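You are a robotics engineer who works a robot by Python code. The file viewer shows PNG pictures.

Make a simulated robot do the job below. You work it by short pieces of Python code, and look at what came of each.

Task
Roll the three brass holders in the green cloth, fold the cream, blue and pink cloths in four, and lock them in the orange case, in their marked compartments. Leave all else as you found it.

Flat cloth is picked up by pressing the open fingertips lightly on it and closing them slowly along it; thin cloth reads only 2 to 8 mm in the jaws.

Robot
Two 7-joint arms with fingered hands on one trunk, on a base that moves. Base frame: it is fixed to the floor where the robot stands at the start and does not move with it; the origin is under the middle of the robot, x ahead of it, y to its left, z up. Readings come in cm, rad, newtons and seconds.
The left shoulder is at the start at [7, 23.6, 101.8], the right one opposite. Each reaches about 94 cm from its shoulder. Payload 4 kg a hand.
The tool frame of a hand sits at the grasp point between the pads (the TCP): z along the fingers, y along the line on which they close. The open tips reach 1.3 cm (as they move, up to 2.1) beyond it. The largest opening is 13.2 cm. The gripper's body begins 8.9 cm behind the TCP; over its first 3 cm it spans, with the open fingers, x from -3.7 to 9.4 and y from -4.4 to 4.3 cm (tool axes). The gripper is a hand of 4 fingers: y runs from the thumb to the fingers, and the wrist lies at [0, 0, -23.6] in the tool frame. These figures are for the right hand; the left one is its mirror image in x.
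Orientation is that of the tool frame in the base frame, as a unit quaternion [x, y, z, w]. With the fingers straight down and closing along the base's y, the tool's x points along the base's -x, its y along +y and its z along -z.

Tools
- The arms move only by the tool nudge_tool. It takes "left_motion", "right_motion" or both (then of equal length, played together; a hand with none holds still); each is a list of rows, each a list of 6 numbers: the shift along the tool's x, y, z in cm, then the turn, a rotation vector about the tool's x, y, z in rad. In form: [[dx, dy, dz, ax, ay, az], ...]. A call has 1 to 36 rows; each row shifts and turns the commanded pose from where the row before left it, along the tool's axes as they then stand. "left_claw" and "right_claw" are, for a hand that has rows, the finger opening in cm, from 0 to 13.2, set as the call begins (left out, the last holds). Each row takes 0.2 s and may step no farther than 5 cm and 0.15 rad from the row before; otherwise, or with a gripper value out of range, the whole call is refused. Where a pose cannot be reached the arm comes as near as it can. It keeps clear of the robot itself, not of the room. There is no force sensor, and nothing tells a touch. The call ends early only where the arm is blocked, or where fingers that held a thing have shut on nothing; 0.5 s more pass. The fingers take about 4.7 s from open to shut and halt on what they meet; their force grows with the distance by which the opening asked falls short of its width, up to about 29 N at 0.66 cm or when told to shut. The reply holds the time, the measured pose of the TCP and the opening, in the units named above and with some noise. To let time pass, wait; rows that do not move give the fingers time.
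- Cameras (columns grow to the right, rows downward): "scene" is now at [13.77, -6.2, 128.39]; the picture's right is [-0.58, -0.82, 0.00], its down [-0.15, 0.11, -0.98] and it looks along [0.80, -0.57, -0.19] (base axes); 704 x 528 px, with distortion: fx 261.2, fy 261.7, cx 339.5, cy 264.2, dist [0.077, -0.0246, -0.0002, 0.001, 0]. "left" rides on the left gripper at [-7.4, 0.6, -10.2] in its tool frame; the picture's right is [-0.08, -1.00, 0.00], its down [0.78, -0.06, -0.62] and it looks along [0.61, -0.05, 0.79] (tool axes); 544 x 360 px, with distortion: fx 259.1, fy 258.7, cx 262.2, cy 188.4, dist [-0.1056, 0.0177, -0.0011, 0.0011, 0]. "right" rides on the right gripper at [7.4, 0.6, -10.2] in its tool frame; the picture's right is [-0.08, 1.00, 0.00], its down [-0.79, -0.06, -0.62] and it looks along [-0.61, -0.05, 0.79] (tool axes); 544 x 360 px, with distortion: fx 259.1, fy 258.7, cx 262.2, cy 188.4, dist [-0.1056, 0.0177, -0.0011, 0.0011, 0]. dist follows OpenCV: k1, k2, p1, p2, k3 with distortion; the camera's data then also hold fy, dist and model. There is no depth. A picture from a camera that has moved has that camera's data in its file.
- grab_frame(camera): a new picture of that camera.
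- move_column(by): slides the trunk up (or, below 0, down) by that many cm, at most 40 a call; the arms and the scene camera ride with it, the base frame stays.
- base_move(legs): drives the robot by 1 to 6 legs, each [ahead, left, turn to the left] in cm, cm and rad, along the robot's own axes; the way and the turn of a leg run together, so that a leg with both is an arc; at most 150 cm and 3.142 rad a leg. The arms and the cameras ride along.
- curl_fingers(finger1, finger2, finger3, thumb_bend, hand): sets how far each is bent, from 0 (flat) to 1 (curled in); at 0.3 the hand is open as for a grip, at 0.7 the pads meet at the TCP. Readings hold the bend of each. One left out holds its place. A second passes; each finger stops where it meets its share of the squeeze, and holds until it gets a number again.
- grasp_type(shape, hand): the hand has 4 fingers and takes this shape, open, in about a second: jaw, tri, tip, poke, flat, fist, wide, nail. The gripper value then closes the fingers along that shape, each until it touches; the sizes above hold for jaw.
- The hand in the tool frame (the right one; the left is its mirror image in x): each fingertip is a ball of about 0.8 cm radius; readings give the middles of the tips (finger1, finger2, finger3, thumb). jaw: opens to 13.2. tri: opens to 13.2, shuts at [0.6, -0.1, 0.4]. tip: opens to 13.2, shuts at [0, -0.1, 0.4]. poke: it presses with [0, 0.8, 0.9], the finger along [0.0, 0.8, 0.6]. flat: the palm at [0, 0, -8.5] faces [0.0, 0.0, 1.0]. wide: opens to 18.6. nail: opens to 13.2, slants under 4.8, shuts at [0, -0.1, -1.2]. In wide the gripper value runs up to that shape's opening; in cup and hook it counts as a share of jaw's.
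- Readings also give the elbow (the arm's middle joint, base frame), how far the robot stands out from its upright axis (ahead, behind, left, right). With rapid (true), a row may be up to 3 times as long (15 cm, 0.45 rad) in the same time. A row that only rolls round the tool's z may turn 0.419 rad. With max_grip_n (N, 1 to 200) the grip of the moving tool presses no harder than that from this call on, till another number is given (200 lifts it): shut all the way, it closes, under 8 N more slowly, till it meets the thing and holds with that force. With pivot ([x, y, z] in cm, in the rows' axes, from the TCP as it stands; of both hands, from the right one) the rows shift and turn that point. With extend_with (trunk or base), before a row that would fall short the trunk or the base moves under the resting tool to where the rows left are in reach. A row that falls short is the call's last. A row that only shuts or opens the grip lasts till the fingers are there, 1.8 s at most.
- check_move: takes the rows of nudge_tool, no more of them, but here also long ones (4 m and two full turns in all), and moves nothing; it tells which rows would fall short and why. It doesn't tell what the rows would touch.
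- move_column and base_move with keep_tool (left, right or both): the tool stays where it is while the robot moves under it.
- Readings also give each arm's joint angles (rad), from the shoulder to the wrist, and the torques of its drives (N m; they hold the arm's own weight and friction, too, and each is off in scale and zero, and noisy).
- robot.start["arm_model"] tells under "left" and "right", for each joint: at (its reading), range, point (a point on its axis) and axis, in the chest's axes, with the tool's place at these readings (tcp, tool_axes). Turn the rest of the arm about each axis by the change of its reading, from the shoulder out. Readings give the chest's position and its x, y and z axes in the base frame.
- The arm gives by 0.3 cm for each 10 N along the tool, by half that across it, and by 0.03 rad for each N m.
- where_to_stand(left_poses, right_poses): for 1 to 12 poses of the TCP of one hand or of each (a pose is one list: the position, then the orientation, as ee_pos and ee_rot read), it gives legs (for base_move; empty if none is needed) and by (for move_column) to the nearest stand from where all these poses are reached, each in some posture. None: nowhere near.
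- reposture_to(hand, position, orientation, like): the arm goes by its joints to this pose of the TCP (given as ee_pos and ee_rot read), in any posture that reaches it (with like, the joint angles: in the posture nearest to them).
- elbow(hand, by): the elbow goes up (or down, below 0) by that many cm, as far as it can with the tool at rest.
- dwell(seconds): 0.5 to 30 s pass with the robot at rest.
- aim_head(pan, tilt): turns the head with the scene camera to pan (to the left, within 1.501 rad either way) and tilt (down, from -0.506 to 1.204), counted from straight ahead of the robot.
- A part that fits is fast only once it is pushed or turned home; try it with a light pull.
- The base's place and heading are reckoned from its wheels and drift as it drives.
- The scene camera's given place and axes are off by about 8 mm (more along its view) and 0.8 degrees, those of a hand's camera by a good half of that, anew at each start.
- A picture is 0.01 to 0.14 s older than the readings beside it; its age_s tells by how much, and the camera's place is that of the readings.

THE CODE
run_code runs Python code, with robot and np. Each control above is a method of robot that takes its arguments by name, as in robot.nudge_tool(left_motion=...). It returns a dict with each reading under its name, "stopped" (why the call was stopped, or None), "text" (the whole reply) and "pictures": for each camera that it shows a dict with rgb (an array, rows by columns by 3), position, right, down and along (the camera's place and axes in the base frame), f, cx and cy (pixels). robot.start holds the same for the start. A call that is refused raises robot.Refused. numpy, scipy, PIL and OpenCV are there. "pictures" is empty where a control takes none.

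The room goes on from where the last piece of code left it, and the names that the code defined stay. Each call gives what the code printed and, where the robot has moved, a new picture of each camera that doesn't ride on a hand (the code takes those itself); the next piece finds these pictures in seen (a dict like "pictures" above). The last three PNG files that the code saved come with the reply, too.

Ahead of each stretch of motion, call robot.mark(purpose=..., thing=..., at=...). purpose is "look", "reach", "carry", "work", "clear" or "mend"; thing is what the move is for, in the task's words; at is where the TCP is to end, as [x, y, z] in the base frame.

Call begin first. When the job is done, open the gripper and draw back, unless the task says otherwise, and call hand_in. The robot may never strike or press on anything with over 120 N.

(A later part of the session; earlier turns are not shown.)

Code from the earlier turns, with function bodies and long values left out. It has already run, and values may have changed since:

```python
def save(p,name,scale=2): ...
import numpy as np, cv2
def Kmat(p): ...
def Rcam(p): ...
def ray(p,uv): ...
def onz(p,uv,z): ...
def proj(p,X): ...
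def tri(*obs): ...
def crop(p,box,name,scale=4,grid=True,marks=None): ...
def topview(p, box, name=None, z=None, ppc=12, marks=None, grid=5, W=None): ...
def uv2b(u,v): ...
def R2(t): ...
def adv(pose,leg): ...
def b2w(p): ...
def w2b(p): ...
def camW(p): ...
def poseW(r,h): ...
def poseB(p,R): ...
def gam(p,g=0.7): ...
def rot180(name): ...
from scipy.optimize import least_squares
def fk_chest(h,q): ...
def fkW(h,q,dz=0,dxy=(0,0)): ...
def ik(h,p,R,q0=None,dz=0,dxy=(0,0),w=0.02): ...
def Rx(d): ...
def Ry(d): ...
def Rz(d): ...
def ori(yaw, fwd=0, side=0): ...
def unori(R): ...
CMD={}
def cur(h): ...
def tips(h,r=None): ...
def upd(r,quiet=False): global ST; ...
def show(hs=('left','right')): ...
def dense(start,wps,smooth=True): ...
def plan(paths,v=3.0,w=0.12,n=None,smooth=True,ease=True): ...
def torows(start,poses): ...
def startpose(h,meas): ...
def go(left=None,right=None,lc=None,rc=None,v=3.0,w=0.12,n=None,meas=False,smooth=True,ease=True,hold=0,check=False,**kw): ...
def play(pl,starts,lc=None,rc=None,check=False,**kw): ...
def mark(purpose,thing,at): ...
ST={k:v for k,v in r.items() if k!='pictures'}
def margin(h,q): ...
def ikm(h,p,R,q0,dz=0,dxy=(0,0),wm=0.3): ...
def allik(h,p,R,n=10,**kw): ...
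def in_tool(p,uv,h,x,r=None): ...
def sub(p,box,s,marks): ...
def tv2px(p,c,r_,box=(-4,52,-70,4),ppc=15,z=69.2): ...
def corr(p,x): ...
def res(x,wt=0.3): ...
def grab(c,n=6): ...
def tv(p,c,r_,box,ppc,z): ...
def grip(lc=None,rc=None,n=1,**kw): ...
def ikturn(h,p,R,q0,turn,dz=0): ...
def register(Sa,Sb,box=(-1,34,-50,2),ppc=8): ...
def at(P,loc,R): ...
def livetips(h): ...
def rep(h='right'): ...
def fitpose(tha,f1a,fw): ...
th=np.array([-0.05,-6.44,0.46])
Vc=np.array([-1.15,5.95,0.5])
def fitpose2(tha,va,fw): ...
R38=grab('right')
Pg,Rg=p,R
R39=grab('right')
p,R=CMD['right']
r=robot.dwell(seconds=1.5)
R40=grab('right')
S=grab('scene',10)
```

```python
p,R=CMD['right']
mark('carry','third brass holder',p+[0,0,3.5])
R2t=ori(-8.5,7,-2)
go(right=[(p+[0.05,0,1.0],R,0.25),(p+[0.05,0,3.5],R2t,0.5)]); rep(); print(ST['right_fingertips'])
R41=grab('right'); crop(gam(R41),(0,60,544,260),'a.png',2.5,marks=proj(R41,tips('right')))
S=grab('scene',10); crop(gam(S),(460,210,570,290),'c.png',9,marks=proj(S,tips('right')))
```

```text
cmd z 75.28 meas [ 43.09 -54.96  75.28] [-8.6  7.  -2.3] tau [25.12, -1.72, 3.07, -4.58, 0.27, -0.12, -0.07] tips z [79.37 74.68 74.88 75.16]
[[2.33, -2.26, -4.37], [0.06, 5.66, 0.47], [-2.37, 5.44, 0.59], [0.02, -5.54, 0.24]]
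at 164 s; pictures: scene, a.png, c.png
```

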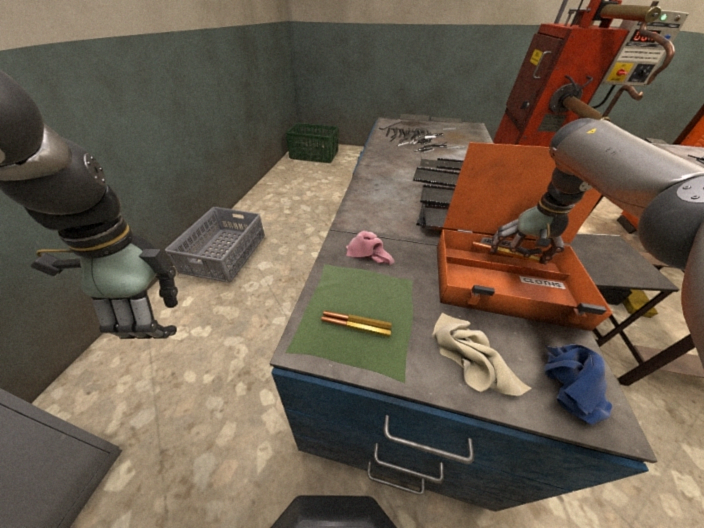

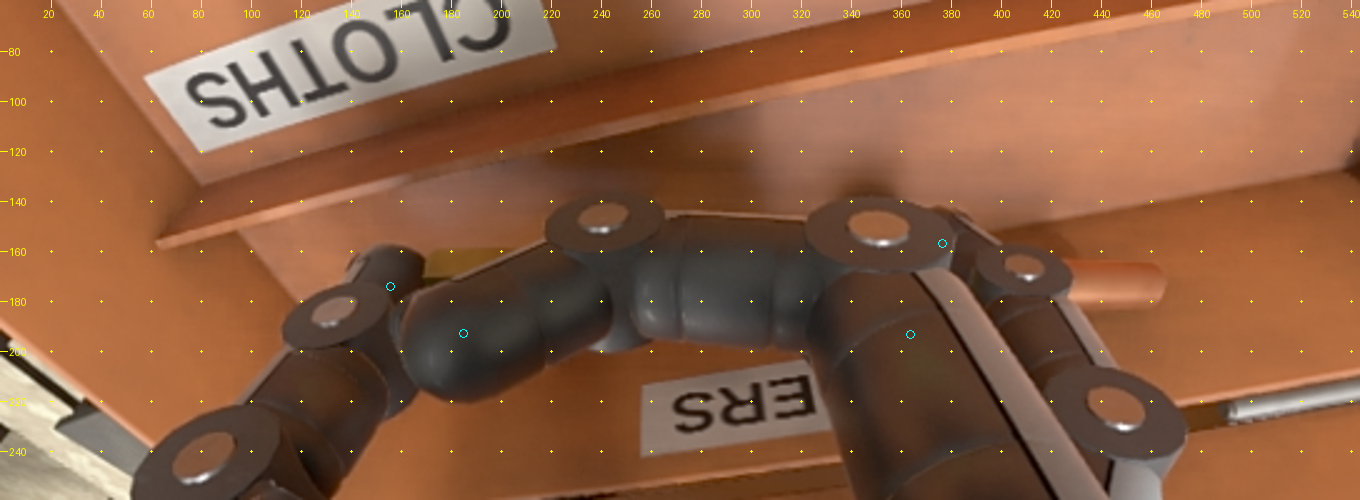

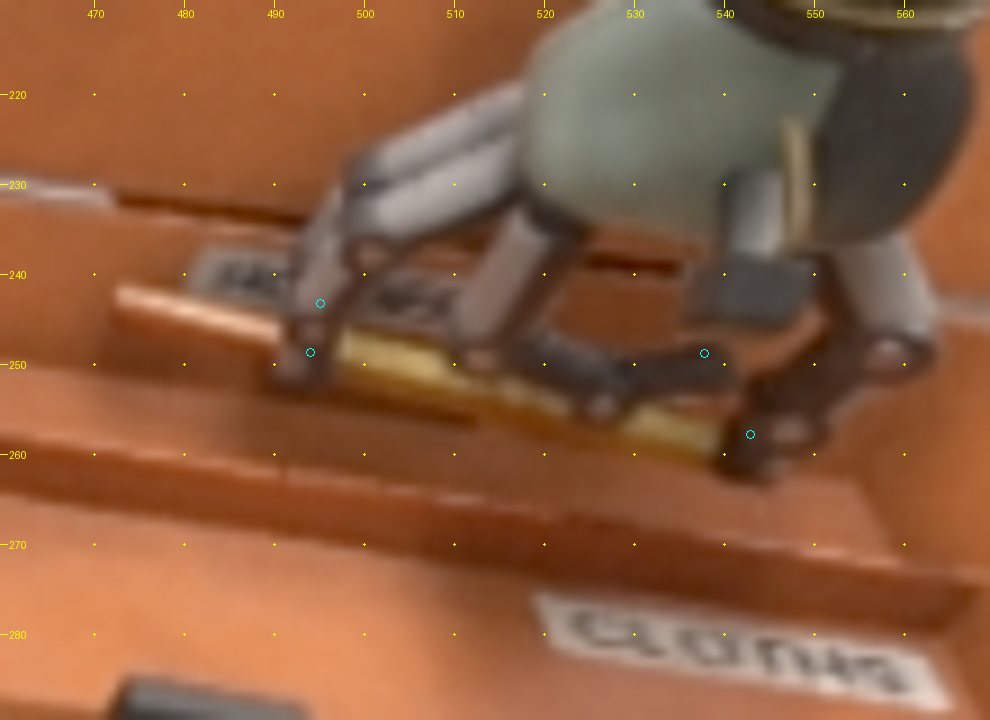

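```python
rodc=np.array([-0.93,3.2,0.67])
RP=ori(5.6,6.3,-0.5)
pP=at((13.0,-16.0,74.2),rodc,RP)
path=[((41.8,-54.5,79),ori(-7,8,-2),1.5),((35,-48,83),ori(-3,7,-1)),((19,-26,80.5),ori(4,6.3,-0.5)),(pP,RP,1.8)]
r=go(right=path,v=2.4,check=True)
mark('carry','third brass holder',at((13.0,-16.0,72.2),rodc,RP))
if 'every row' in r['text']: go(right=path,v=2.4)
rep(); print(ST['right_fingertips'])
R42=grab('right'); crop(gam(R42),(0,0,544,360),'a.png',2.2,marks=proj(R42,tips('right')))
topview(gam(R42,0.8),(4,22,-28,-4),'b.png',ppc=42,z=71.4,grid=1,marks=tips('right'))
S=grab('scene',10); crop(gam(S),(290,250,420,370),'c.png',7,marks=proj(S,tips('right')))
```

```text
26 rows: every row is in reach
right fingertips at the last pose, as now bent (base frame): [[64.2, -36.7, 78.8], [57.7, -31.6, 74.0], [58.6, -29.4, 74.2], [68.3, -35.1, 74.5]]
cmd z 74.83 meas [ 12.28 -19.24  74.65] [ 5.2  6.2 -0.7] tau [18.59, 1.45, 7.51, -2.05, 0.01, -0.24, -0.1] tips z [78.8  74.05 74.19 74.53]
[[2.33, -2.26, -4.37], [0.06, 5.66, 0.47], [-2.37, 5.44, 0.59], [0.02, -5.54, 0.24]]
at 170 s; pictures: scene, a.png, b.png, c.png
```

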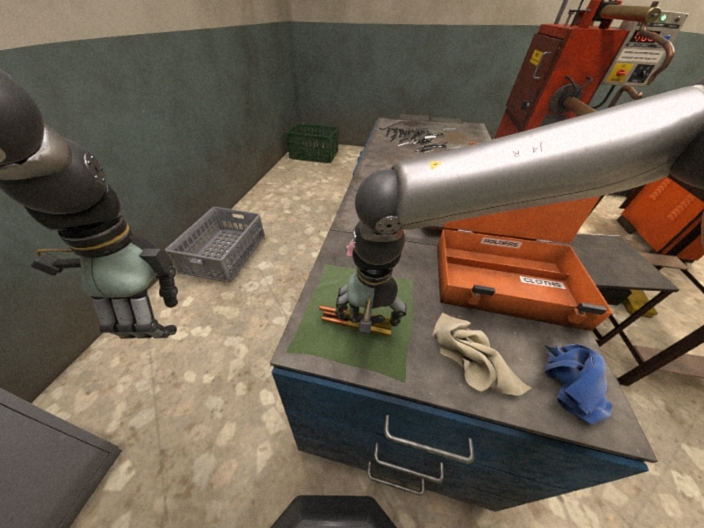

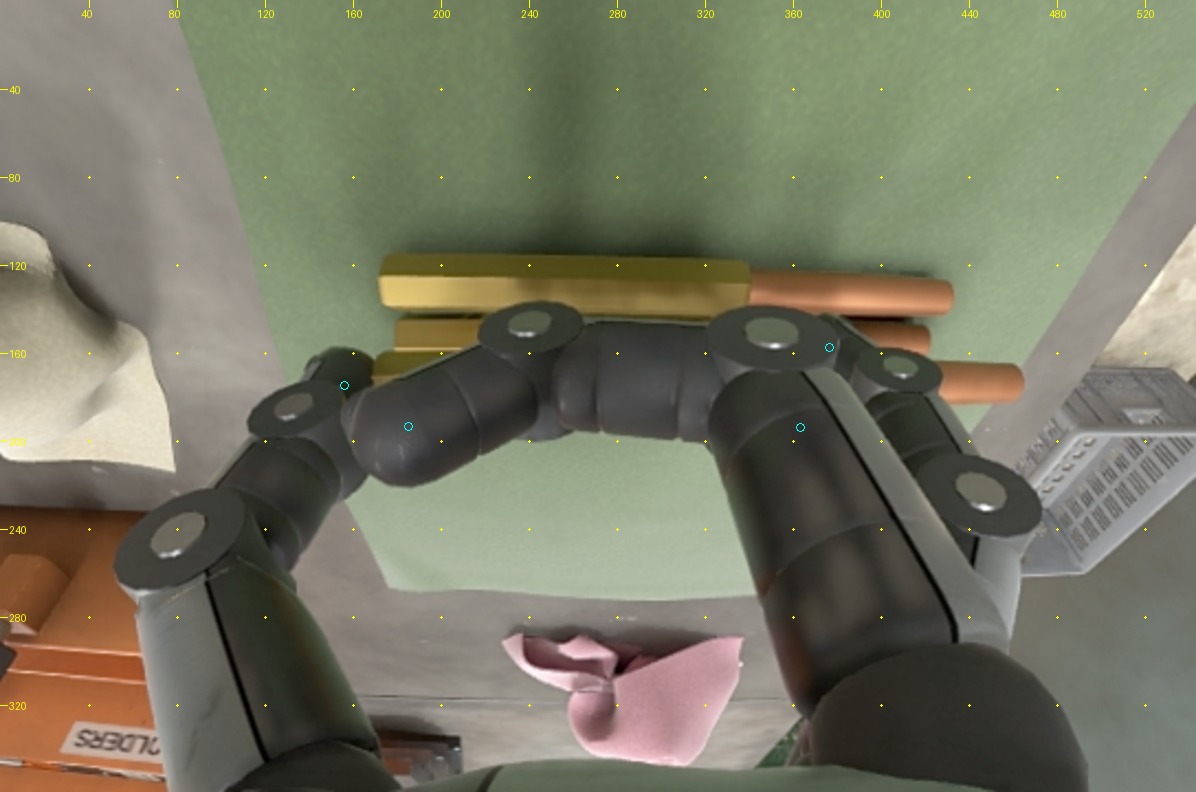

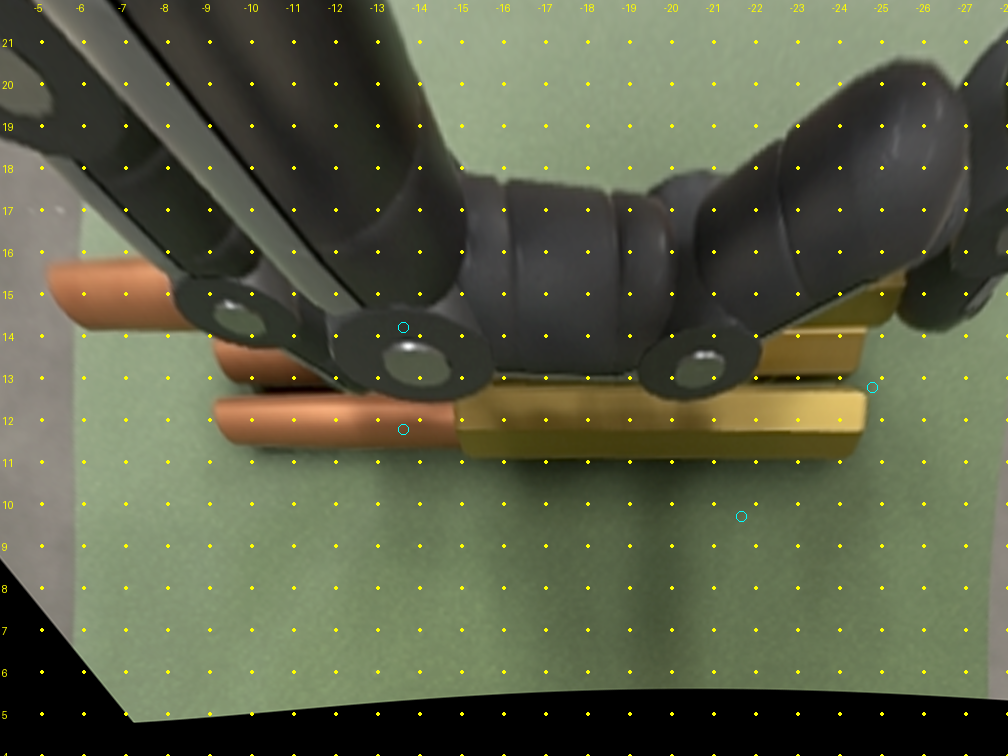

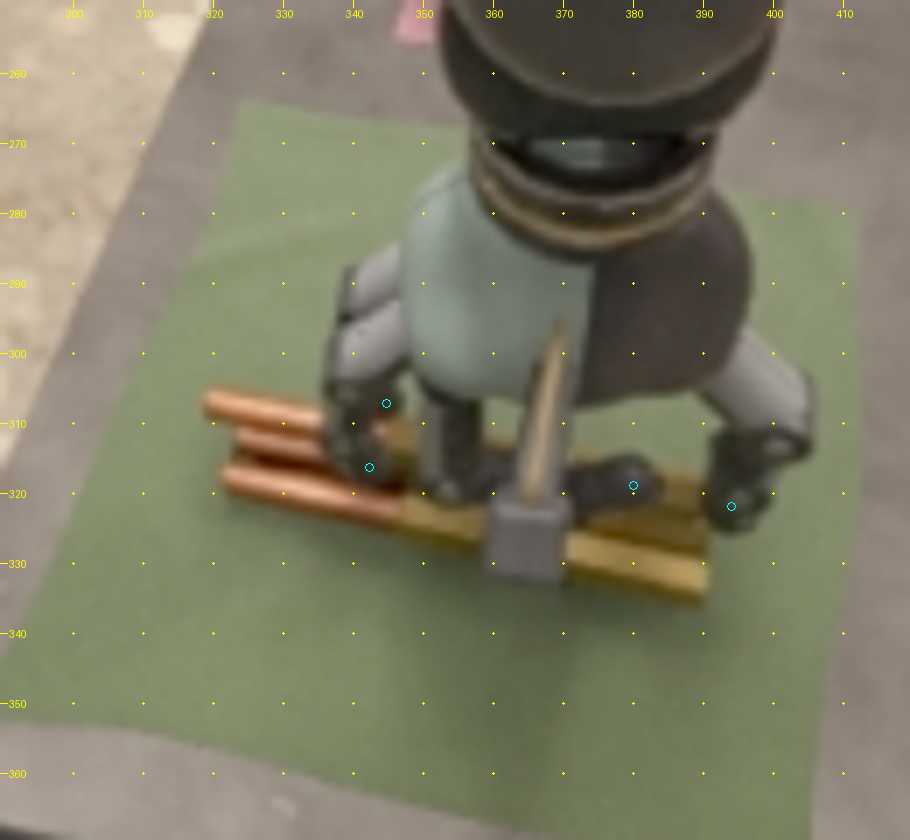

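```python
p,R=cur('right')
mark('carry','third brass holder',p+[0.12,-0.65,-1.8])
go(right=[(p+[0.12,-0.65,-1.0],RP,0.6),(p+[0.12,-0.65,-1.8],RP,0.3)],meas=True); rep()
R43=grab('right'); crop(gam(R43),(100,80,500,240),'a.png',3,marks=proj(R43,tips('right')))
```

```text
cmd z 72.85 meas [ 12.41 -19.98  72.86] [ 5.7  6.5 -0.6] tau [18.79, 0.07, 7.54, -2.42, -0.01, -0.22, -0.11] tips z [76.99 72.26 72.42 72.74]
at 172 s; pictures: scene, a.png
```

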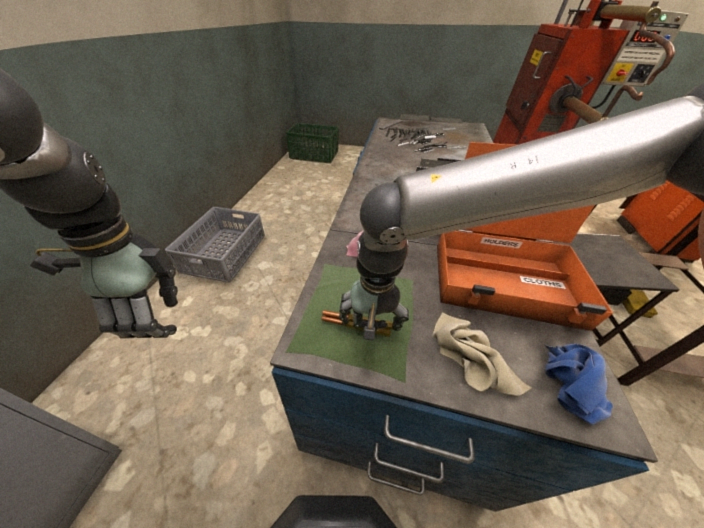

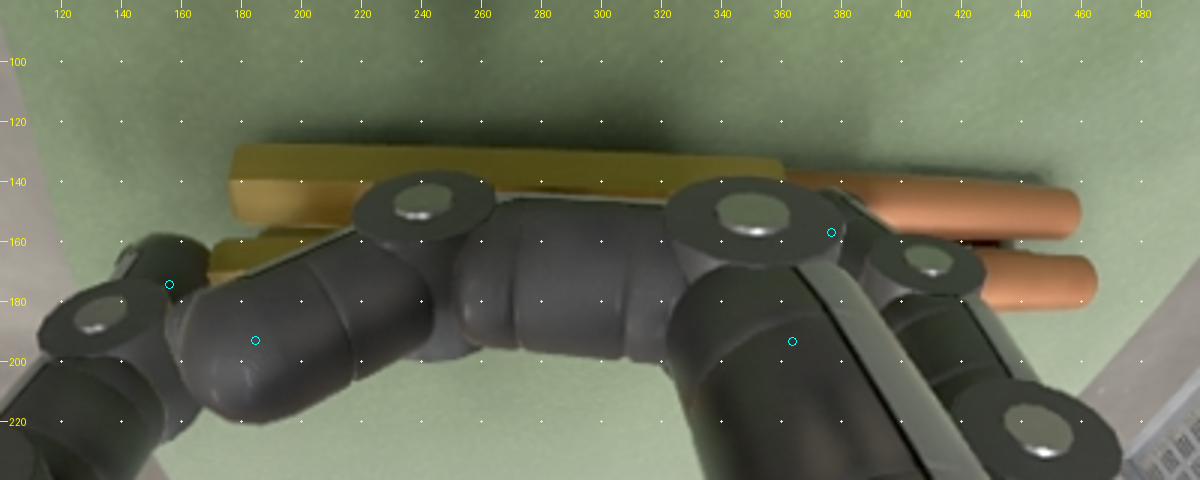

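```python
p,R=CMD['right']; go(right=[(p+[0,0,-0.3],R)],n=1); rep()
if cur('right')[0][2]-CMD['right'][0][2]<0.08 and ST['right_joint torques'][0]>17.6:
    p,R=CMD['right']; go(right=[(p+[0,0,-0.25],R)],n=1); rep()
R43=grab('right'); crop(gam(R43),(100,80,500,240),'a.png',3,marks=proj(R43,tips('right')))
```

```text
cmd z 72.55 meas [ 12.41 -19.87  72.62] [ 5.7  6.6 -0.5] tau [18.12, 0.82, 6.94, -1.69, -0.04, -0.07, -0.15] tips z [76.74 72.03 72.19 72.49]
cmd z 72.30 meas [ 12.39 -19.87  72.54] [ 5.7  6.7 -0.3] tau [16.1, 0.46, 6.09, -1.16, -0.05, 0.04, -0.18] tips z [76.65 71.97 72.13 72.4 ]
at 173 s; pictures: scene, a.png
```

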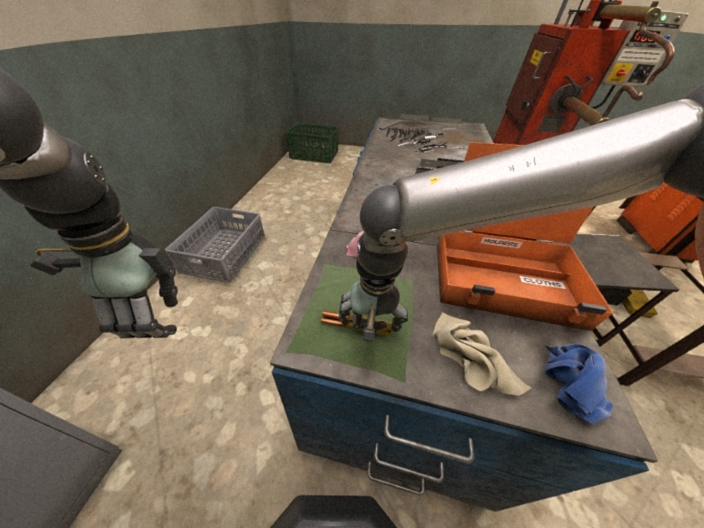

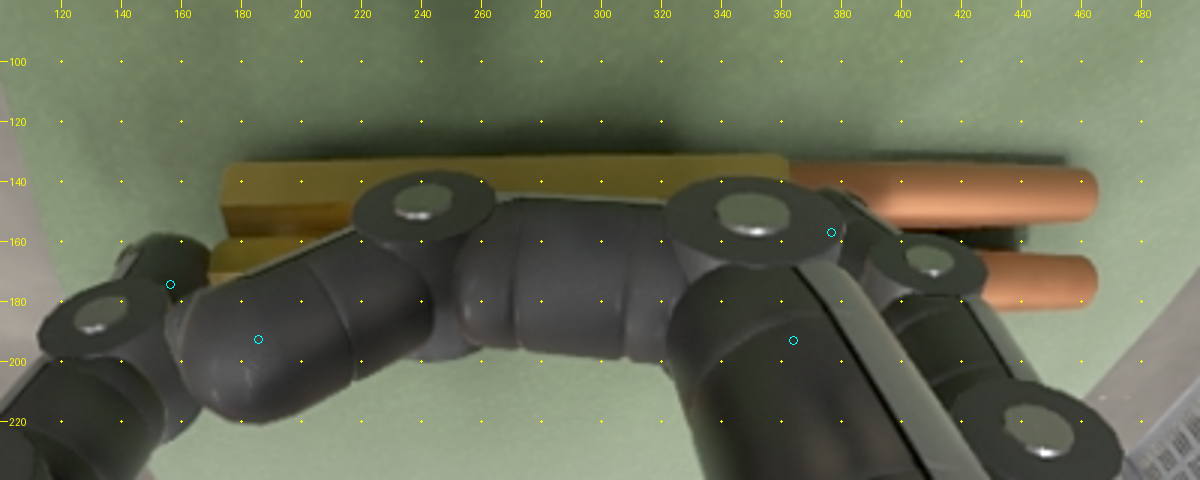

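```python
mark('clear','third brass holder',(12.4,-19.9,76))
p,R=CMD['right']; go(right=[(p+[0,0,0.25],R)],n=1)
r=robot.curl_fingers(finger2=0.3,thumb_bend=0.36,hand='right'); upd(r); print(ST['right_fingertips'])
p,R=CMD['right']
go(right=[(p+[0,0.1,0.3],R,0.1),(p+[0,0.2,1.2],R,0.25)],ease=False); rep(); print(ST['right_fingertips'])
R44=grab('right'); crop(gam(R44),(100,80,500,240),'a.png',3,marks=proj(R44,tips('right')))
S=grab('scene',10); crop(gam(S),(290,250,420,370),'c.png',7,marks=proj(S,tips('right')))
```

```text
[[2.33, -2.26, -4.37], [-0.01, 7.04, 0.42], [-2.37, 5.44, 0.59], [0.04, -7.27, 0.3]]
cmd z 73.75 meas [ 12.39 -19.75  73.72] [ 5.7  6.5 -0.6] tau [18.64, 1.1, 7.53, -2.22, -0.03, 0.0, -0.14] tips z [77.85 73.03 73.28 73.56]
[[2.33, -2.26, -4.37], [-0.02, 7.44, 0.53], [-2.37, 5.44, 0.59], [-0.07, -6.98, 0.32]]
at 176 s; pictures: scene, a.png, c.png
```

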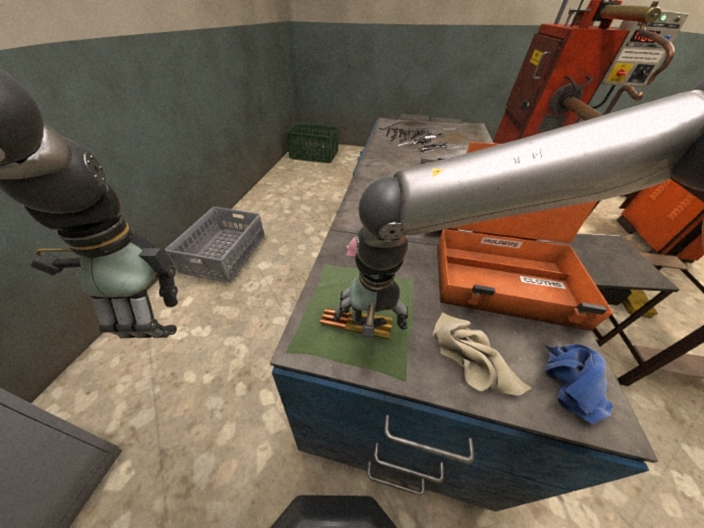

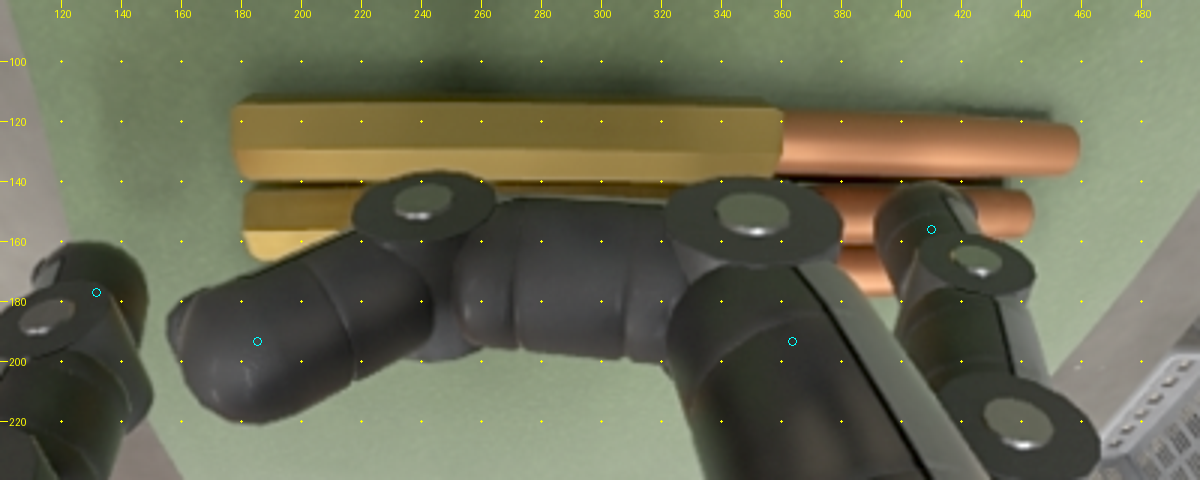

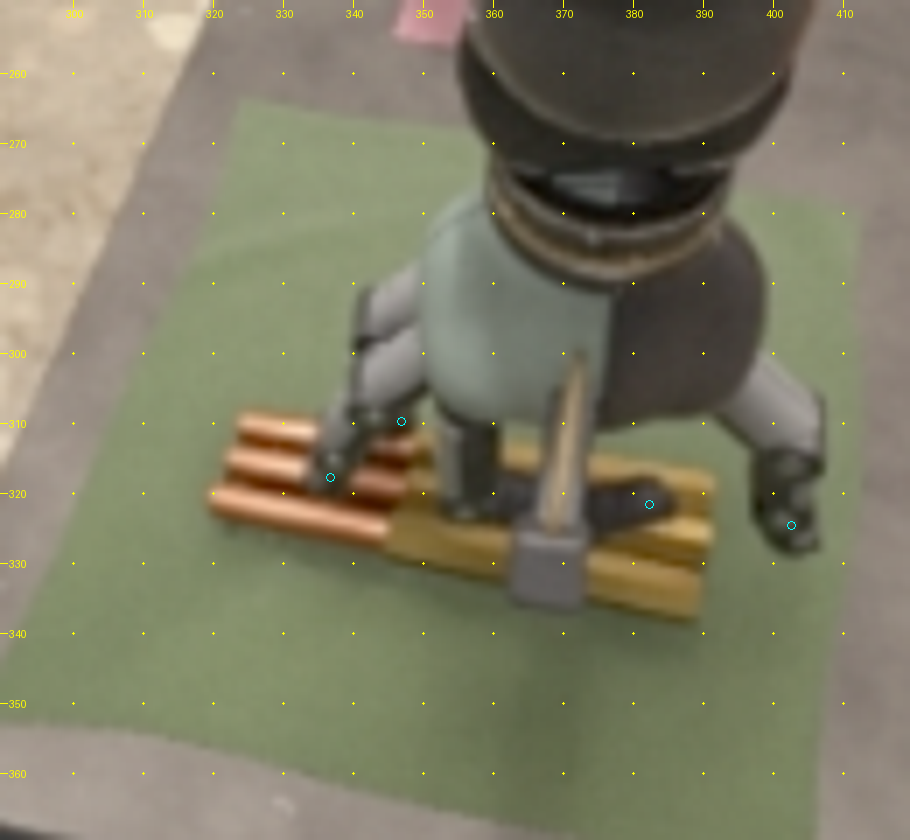

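```python
V90=ori(90,0)
pl=[((-1,8,84),ori(100,0)),((2,-1,80),ori(95,0)),((5.2,-9,74),V90,2.0)]
pr=[((12,-20,78),ori(15,5)),((8,-23,79),ori(65,2)),((5.2,-23,74),V90,2.0)]
r=go(left=pl,right=pr,meas=True,check=True)
mark('reach','near hem of the green cloth',(5.2,-23,71.4))
if 'every row' in r['text']: go(left=pl,right=pr,meas=True,lc=2.6,rc=2.6)
show()
L=grab('left');Rr=grab('right');S=grab('scene')
topview(gam(L,0.8),(-2,24,-32,2),'a.png',ppc=30,z=70.1,grid=2,marks=tips('left'))
topview(gam(Rr,0.8),(-2,24,-32,2),'b.png',ppc=30,z=70.1,grid=2,marks=tips('right'))
print(ST['right_shape'],ST['right_fingertips'])
```

```text
16 rows: every row is in reach
left fingertips at the last pose, as now bent (base frame): [[47.8, -37.2, 73.5], [49.9, -38.1, 73.5], [52.0, -39.0, 73.5], [52.1, -33.1, 73.6]]
right fingertips at the last pose, as now bent (base frame): [[66.7, -40.2, 78.4], [60.7, -48.1, 73.5], [59.4, -45.5, 73.4], [66.5, -34.9, 73.7]]
left [ 5.23 -9.07 74.05] [90.3 -0.1 -0.2] w 2.59 q [2.133, 0.25, -2.114, 2.023, -0.988, 0.328, -0.075] tau [18.83, 1.5, 7.52, -2.98, 0.19, -0.04, 0.06]
   tips [[3.16, -6.78, 73.44], [3.1, -9.17, 73.5], [3.18, -11.36, 73.38], [7.52, -9.08, 73.71]] bend [0.62, 0.62, 0.62, 0.62]
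right [  5.18 -23.07  74.06] [90.5 -0.1 -0. ] w 2.69 q [2.155, 0.38, -2.117, 2.196, -1.014, 0.267, 0.393] tau [16.36, 0.61, 6.51, -2.34, 0.0, -0.01, -0.14]
   tips [[3.04, -25.44, 73.52], [3.16, -23.07, 73.53], [3.0, -20.72, 73.57], [7.39, -23.04, 73.68]] bend [0.62, 0.62, 0.62, 0.62]
t 179.8 chest z 101.83
wide [[2.35, 2.16, 0.55], [-0.02, 2.02, 0.53], [-2.37, 2.16, 0.49], [-0.01, -2.21, 0.38]]
at 180 s; pictures: scene, a.png, b.png
```

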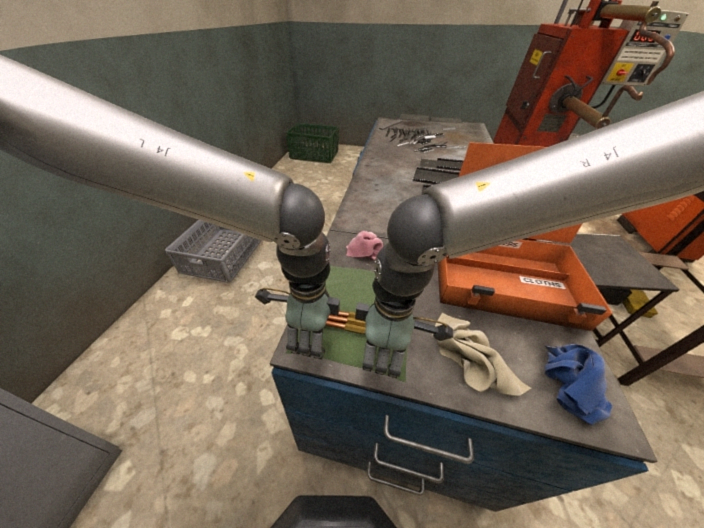

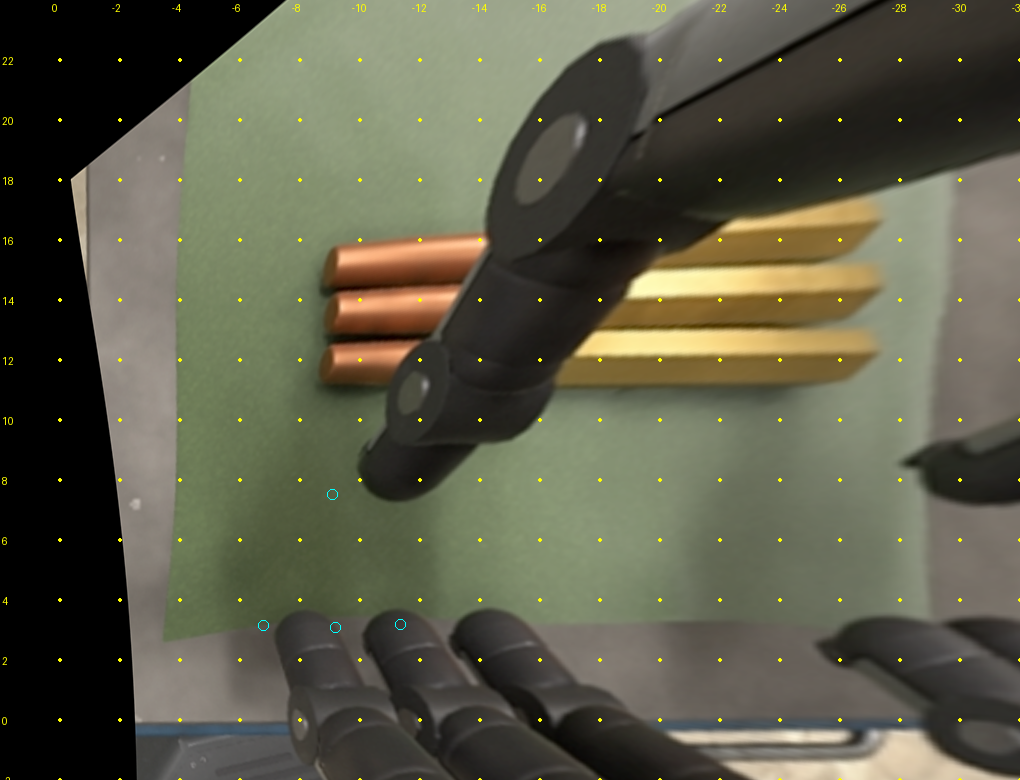

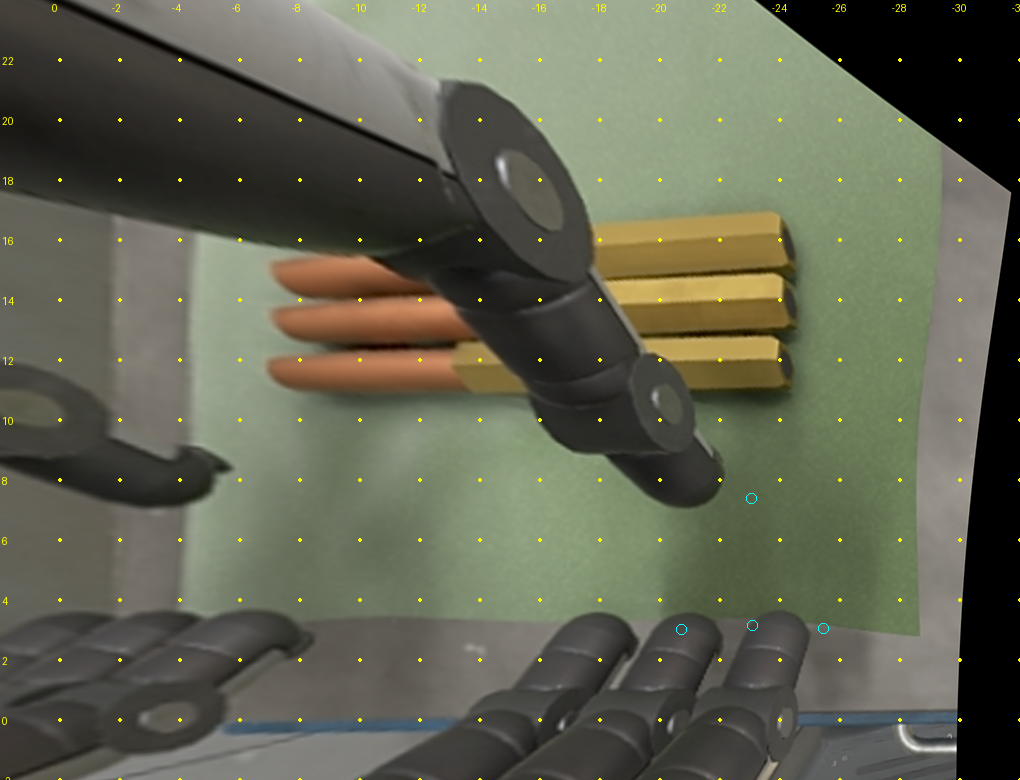

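```python
def rep2(hs=('left','right')):
    for h in hs: print(h,'cmd z %.2f'%CMD[h][0][2],'meas',cur(h)[0],unori(cur(h)[1]),'w',ST[h+'_grip_width'],'tau',ST[h+'_joint torques'],'tips z',tips(h)[:,2])
VL=ori(90,-1.5)
go(left=[((5.9,-9,71.85),VL)],right=[((5.9,-23,71.85),VL)],v=0.8,meas=True); rep2()
go(left=[((5.9,-9,71.5),VL)],right=[((5.9,-23,71.5),VL)],n=1); rep2()
```

```text
left cmd z 71.85 meas [ 5.94 -9.02 71.81] [89.9 -1.4 -0.1] w 2.59 tau [19.52, 1.2, 7.75, -2.68, 0.14, 0.27, 0.0] tips z [71.26 71.31 71.18 71.41]
right cmd z 71.85 meas [  5.93 -22.95  71.82] [89.9 -1.4  0.3] w 2.69 tau [16.72, -0.32, 6.89, -1.99, -0.03, 0.02, -0.07] tips z [71.31 71.34 71.39 71.39]
left cmd z 71.50 meas [ 5.95 -9.06 71.59] [89.9 -1.3 -0.1] w 2.59 tau [17.44, 0.5, 6.71, -1.81, 0.3, 0.01, 0.1] tips z [71.03 71.09 70.96 71.28]
right cmd z 71.50 meas [  5.9  -22.97  71.53] [89.9 -1.4  0.3] w 2.69 tau [16.93, 0.0, 6.77, -2.17, 0.08, -0.06, -0.13] tips z [71.02 71.05 71.1  71.1 ]
at 182 s; pictures: scene
```

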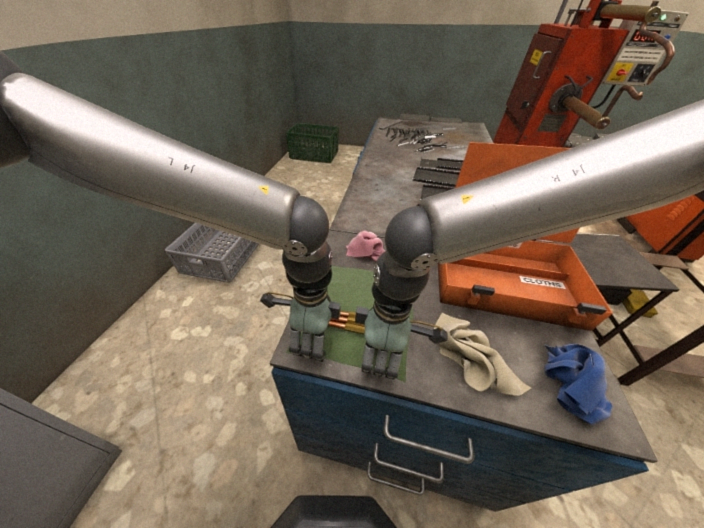

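```python
import inspect
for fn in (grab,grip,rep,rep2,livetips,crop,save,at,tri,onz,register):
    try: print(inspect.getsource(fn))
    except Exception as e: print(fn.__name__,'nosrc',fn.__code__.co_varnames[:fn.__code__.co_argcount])
show()
print({h:(CMD[h][0],unori(CMD[h][1])) for h in CMD})
S=grab('scene'); Lp=grab('left'); Rp=grab('right')
save(S,'s.png'); save(Lp,'l.png'); save(Rp,'r.png')
```

```text
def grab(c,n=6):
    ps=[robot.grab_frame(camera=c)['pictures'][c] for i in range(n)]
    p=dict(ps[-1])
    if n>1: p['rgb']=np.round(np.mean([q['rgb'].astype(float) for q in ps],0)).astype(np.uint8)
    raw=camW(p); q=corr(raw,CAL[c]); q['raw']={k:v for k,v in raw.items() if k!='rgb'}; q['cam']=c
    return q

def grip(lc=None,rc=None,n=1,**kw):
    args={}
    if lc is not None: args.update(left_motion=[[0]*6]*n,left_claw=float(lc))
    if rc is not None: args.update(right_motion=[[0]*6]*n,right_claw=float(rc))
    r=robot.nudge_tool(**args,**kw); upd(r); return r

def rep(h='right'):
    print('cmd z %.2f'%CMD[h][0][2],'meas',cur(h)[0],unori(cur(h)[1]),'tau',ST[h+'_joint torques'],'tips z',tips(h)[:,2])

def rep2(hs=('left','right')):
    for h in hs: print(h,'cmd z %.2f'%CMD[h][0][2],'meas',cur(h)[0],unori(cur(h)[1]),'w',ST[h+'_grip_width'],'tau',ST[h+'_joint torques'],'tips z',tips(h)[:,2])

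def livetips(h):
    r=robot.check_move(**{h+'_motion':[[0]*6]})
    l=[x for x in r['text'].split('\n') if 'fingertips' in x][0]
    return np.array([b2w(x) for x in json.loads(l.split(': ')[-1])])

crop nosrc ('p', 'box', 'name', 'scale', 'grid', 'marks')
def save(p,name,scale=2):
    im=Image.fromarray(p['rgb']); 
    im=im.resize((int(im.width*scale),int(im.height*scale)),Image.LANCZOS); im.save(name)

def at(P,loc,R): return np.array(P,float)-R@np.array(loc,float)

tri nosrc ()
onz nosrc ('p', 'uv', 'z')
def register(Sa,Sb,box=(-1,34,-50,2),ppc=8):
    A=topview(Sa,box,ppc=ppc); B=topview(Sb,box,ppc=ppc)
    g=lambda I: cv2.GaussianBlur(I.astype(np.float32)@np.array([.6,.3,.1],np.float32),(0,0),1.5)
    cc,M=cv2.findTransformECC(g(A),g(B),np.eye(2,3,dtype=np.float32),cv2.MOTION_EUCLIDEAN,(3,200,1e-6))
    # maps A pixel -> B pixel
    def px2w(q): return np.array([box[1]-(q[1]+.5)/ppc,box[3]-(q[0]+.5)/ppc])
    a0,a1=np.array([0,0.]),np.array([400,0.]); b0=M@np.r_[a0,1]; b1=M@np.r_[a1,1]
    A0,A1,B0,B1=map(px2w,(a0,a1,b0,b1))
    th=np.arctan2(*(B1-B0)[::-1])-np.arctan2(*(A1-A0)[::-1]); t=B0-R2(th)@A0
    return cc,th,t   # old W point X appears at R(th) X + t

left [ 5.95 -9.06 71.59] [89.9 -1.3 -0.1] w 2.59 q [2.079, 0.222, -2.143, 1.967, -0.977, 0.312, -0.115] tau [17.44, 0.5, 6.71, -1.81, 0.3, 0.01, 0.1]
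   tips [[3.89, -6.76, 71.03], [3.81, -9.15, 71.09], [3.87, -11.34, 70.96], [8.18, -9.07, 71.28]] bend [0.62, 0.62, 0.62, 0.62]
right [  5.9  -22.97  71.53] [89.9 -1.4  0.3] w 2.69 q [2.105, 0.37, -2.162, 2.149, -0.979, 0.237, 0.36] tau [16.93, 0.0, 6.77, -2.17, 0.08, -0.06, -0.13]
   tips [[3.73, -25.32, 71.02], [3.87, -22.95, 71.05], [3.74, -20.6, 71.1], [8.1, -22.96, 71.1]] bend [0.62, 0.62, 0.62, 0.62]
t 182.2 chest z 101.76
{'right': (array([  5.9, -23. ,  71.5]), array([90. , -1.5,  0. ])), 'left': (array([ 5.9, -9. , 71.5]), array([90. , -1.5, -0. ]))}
at 182 s; pictures: s.png, l.png, r.png
```

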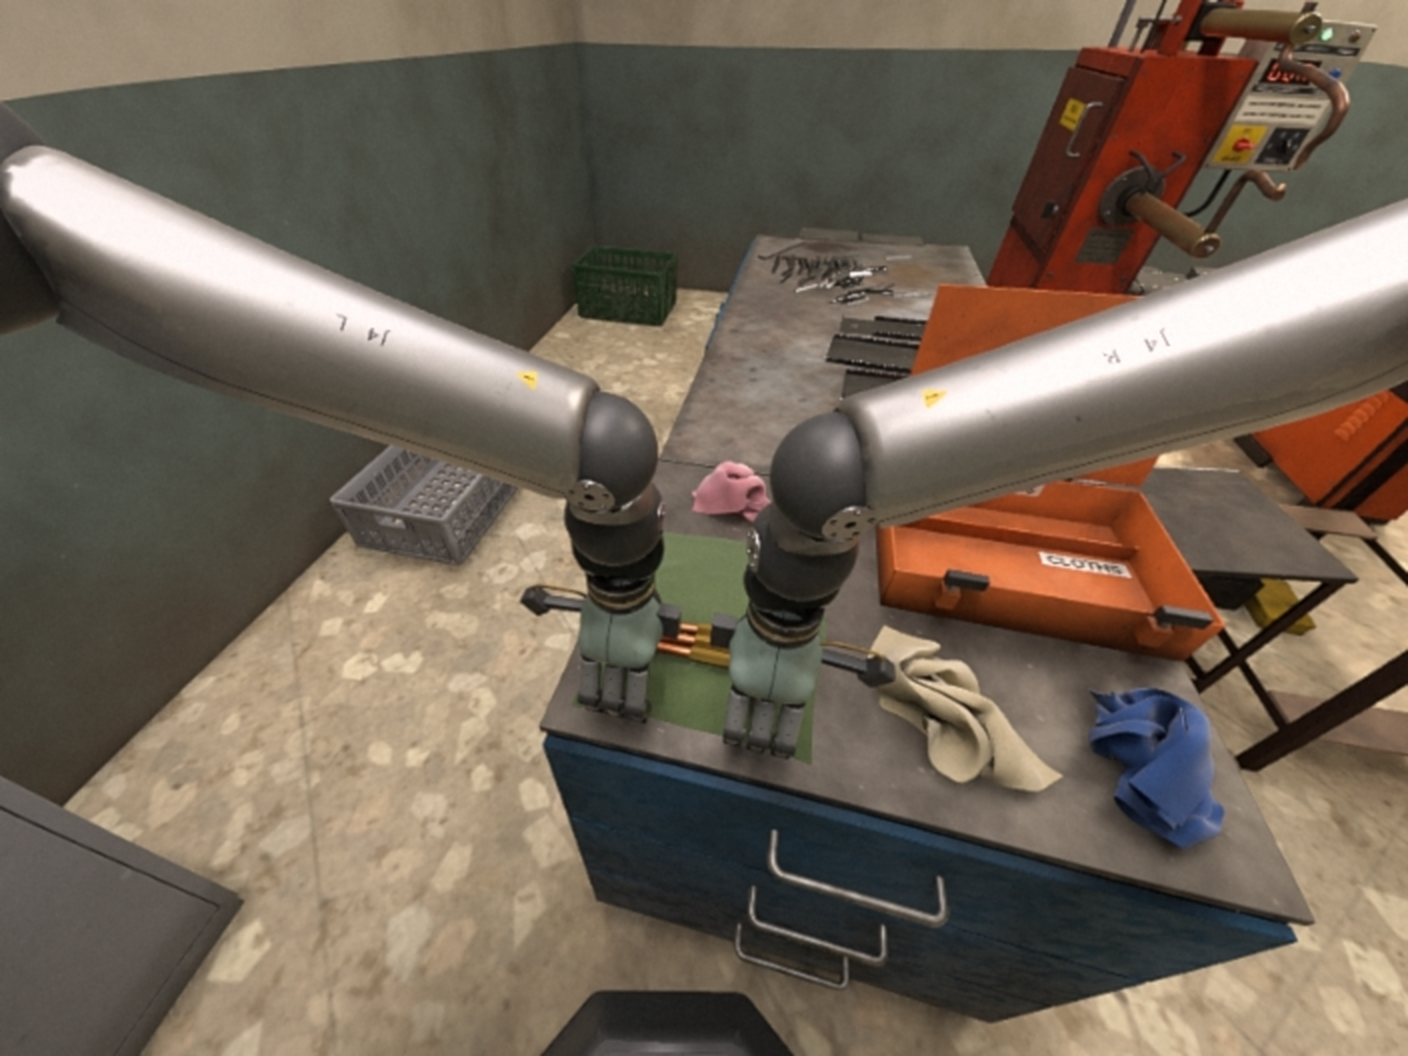

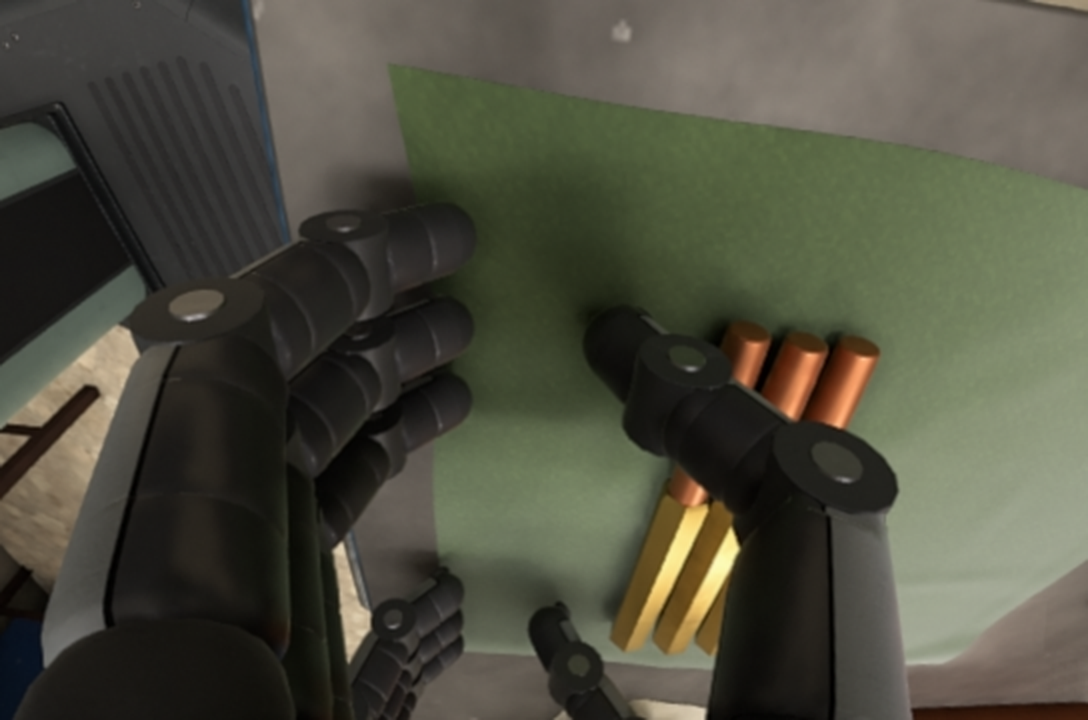

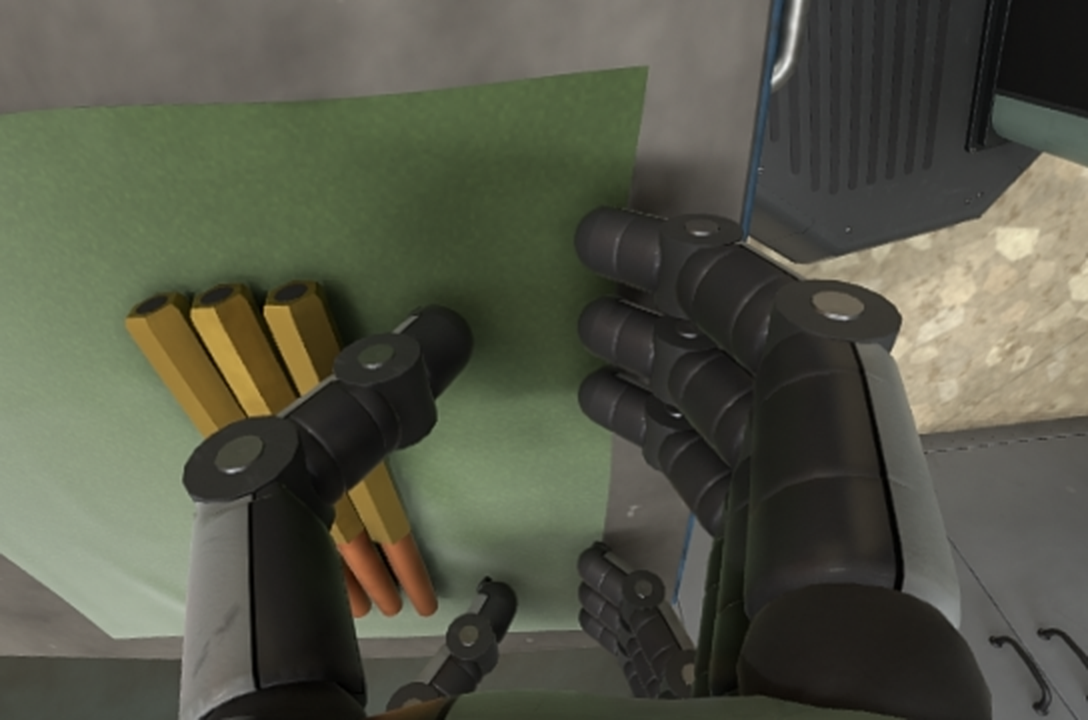

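```python
mark('reach','near hem of the green cloth',[5.9,-23,71.25])
go(right=[([5.9,-23,71.25],ori(90,-1.5))],n=1); rep2()
```

```text
left cmd z 71.50 meas [ 5.94 -9.06 71.59] [89.9 -1.3 -0.1] w 2.59 tau [17.65, 1.62, 6.51, -2.04, 0.2, 0.17, 0.06] tips z [71.03 71.09 70.96 71.28]
right cmd z 71.25 meas [  5.98 -22.95  71.26] [89.9 -1.4  0.3] w 2.69 tau [16.75, -0.44, 6.8, -2.05, 0.09, 0.05, -0.1] tips z [70.75 70.78 70.83 70.83]
at 183 s; pictures: scene
```

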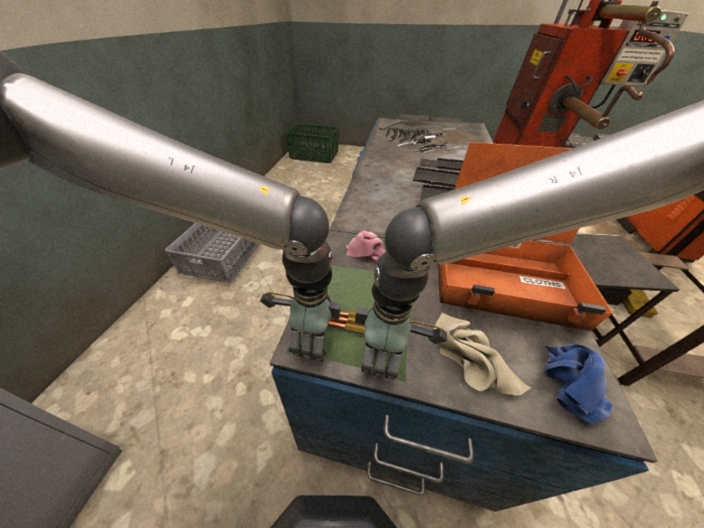

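```python
go(right=[([5.9,-23,71.03],ori(90,-1.5))],n=1); rep2()
```

```text
left cmd z 71.50 meas [ 5.92 -9.07 71.62] [89.9 -1.1 -0.1] w 2.5 tau [17.55, 1.32, 6.18, -1.17, 0.37, 0.12, 0.07] tips z [71.06 71.11 70.99 71.19]
right cmd z 71.03 meas [  5.96 -22.89  71.24] [89.9 -1.2  0.3] w 2.69 tau [15.53, 0.01, 5.73, -1.21, 0.06, 0.12, -0.15] tips z [70.72 70.75 70.81 70.81]
at 183 s; pictures: scene
```

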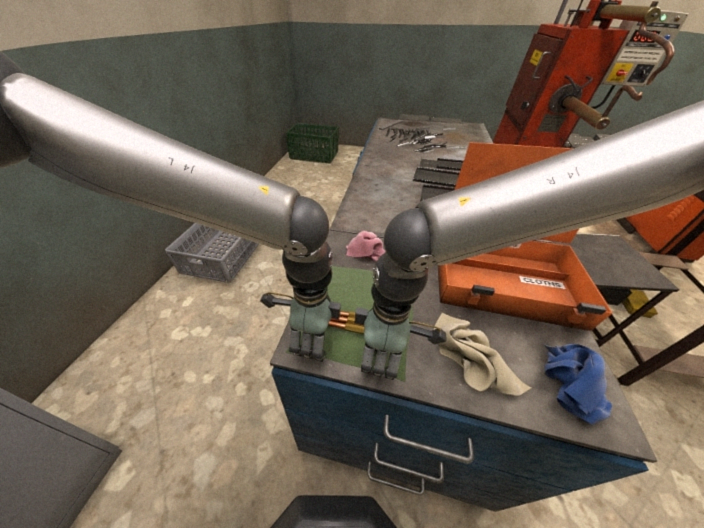

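```python
mark('work','pinch the near hem of the green cloth',[7.1,-16,71.3])
Rr=ori(90,-1.5)
go(left=[([7.1,-9,71.45],Rr)],right=[([7.1,-23,71.05],Rr)],lc=0,rc=0,n=5,ease=False,hold=2,max_grip_n=20); rep2()
show()
Lp=grab('left'); Rp=grab('right'); save(gam(Lp),'l.png'); save(gam(Rp),'r.png')
```

```text
left cmd z 71.45 meas [ 7.17 -9.07 71.71] [89.8 -1.2  0.3] w 0.0 tau [16.53, 1.11, 4.75, -2.13, -0.27, 0.16, -0.02] tips z [71.65 71.08 71.36 71.34]
right cmd z 71.05 meas [  7.2  -22.84  71.25] [90.  -1.2  0.5] w 0.0 tau [15.23, -0.34, 5.09, -1.44, -0.29, 0.0, -0.12] tips z [70.67 70.76 70.75 70.93]
left [ 7.17 -9.07 71.71] [89.8 -1.2  0.3] w 0.0 q [2.075, 0.202, -2.149, 1.918, -0.983, 0.333, -0.143] tau [16.53, 1.11, 4.75, -2.13, -0.27, 0.16, -0.02]
   tips [[8.02, -6.74, 71.65], [6.38, -9.08, 71.08], [7.56, -11.43, 71.36], [8.05, -9.03, 71.34]] bend [0.77, 0.7, 0.75, 0.7]
right [  7.2  -22.84  71.25] [90.  -1.2  0.5] w 0.0 q [2.093, 0.368, -2.173, 2.108, -0.979, 0.241, 0.321] tau [15.23, -0.34, 5.09, -1.44, -0.29, 0.0, -0.12]
   tips [[7.04, -25.12, 70.67], [6.24, -22.87, 70.76], [7.09, -20.54, 70.75], [8.3, -22.81, 70.93]] bend [0.72, 0.69, 0.73, 0.68]
t 185.1 chest z 101.77
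at 186 s; pictures: scene, l.png, r.png
```

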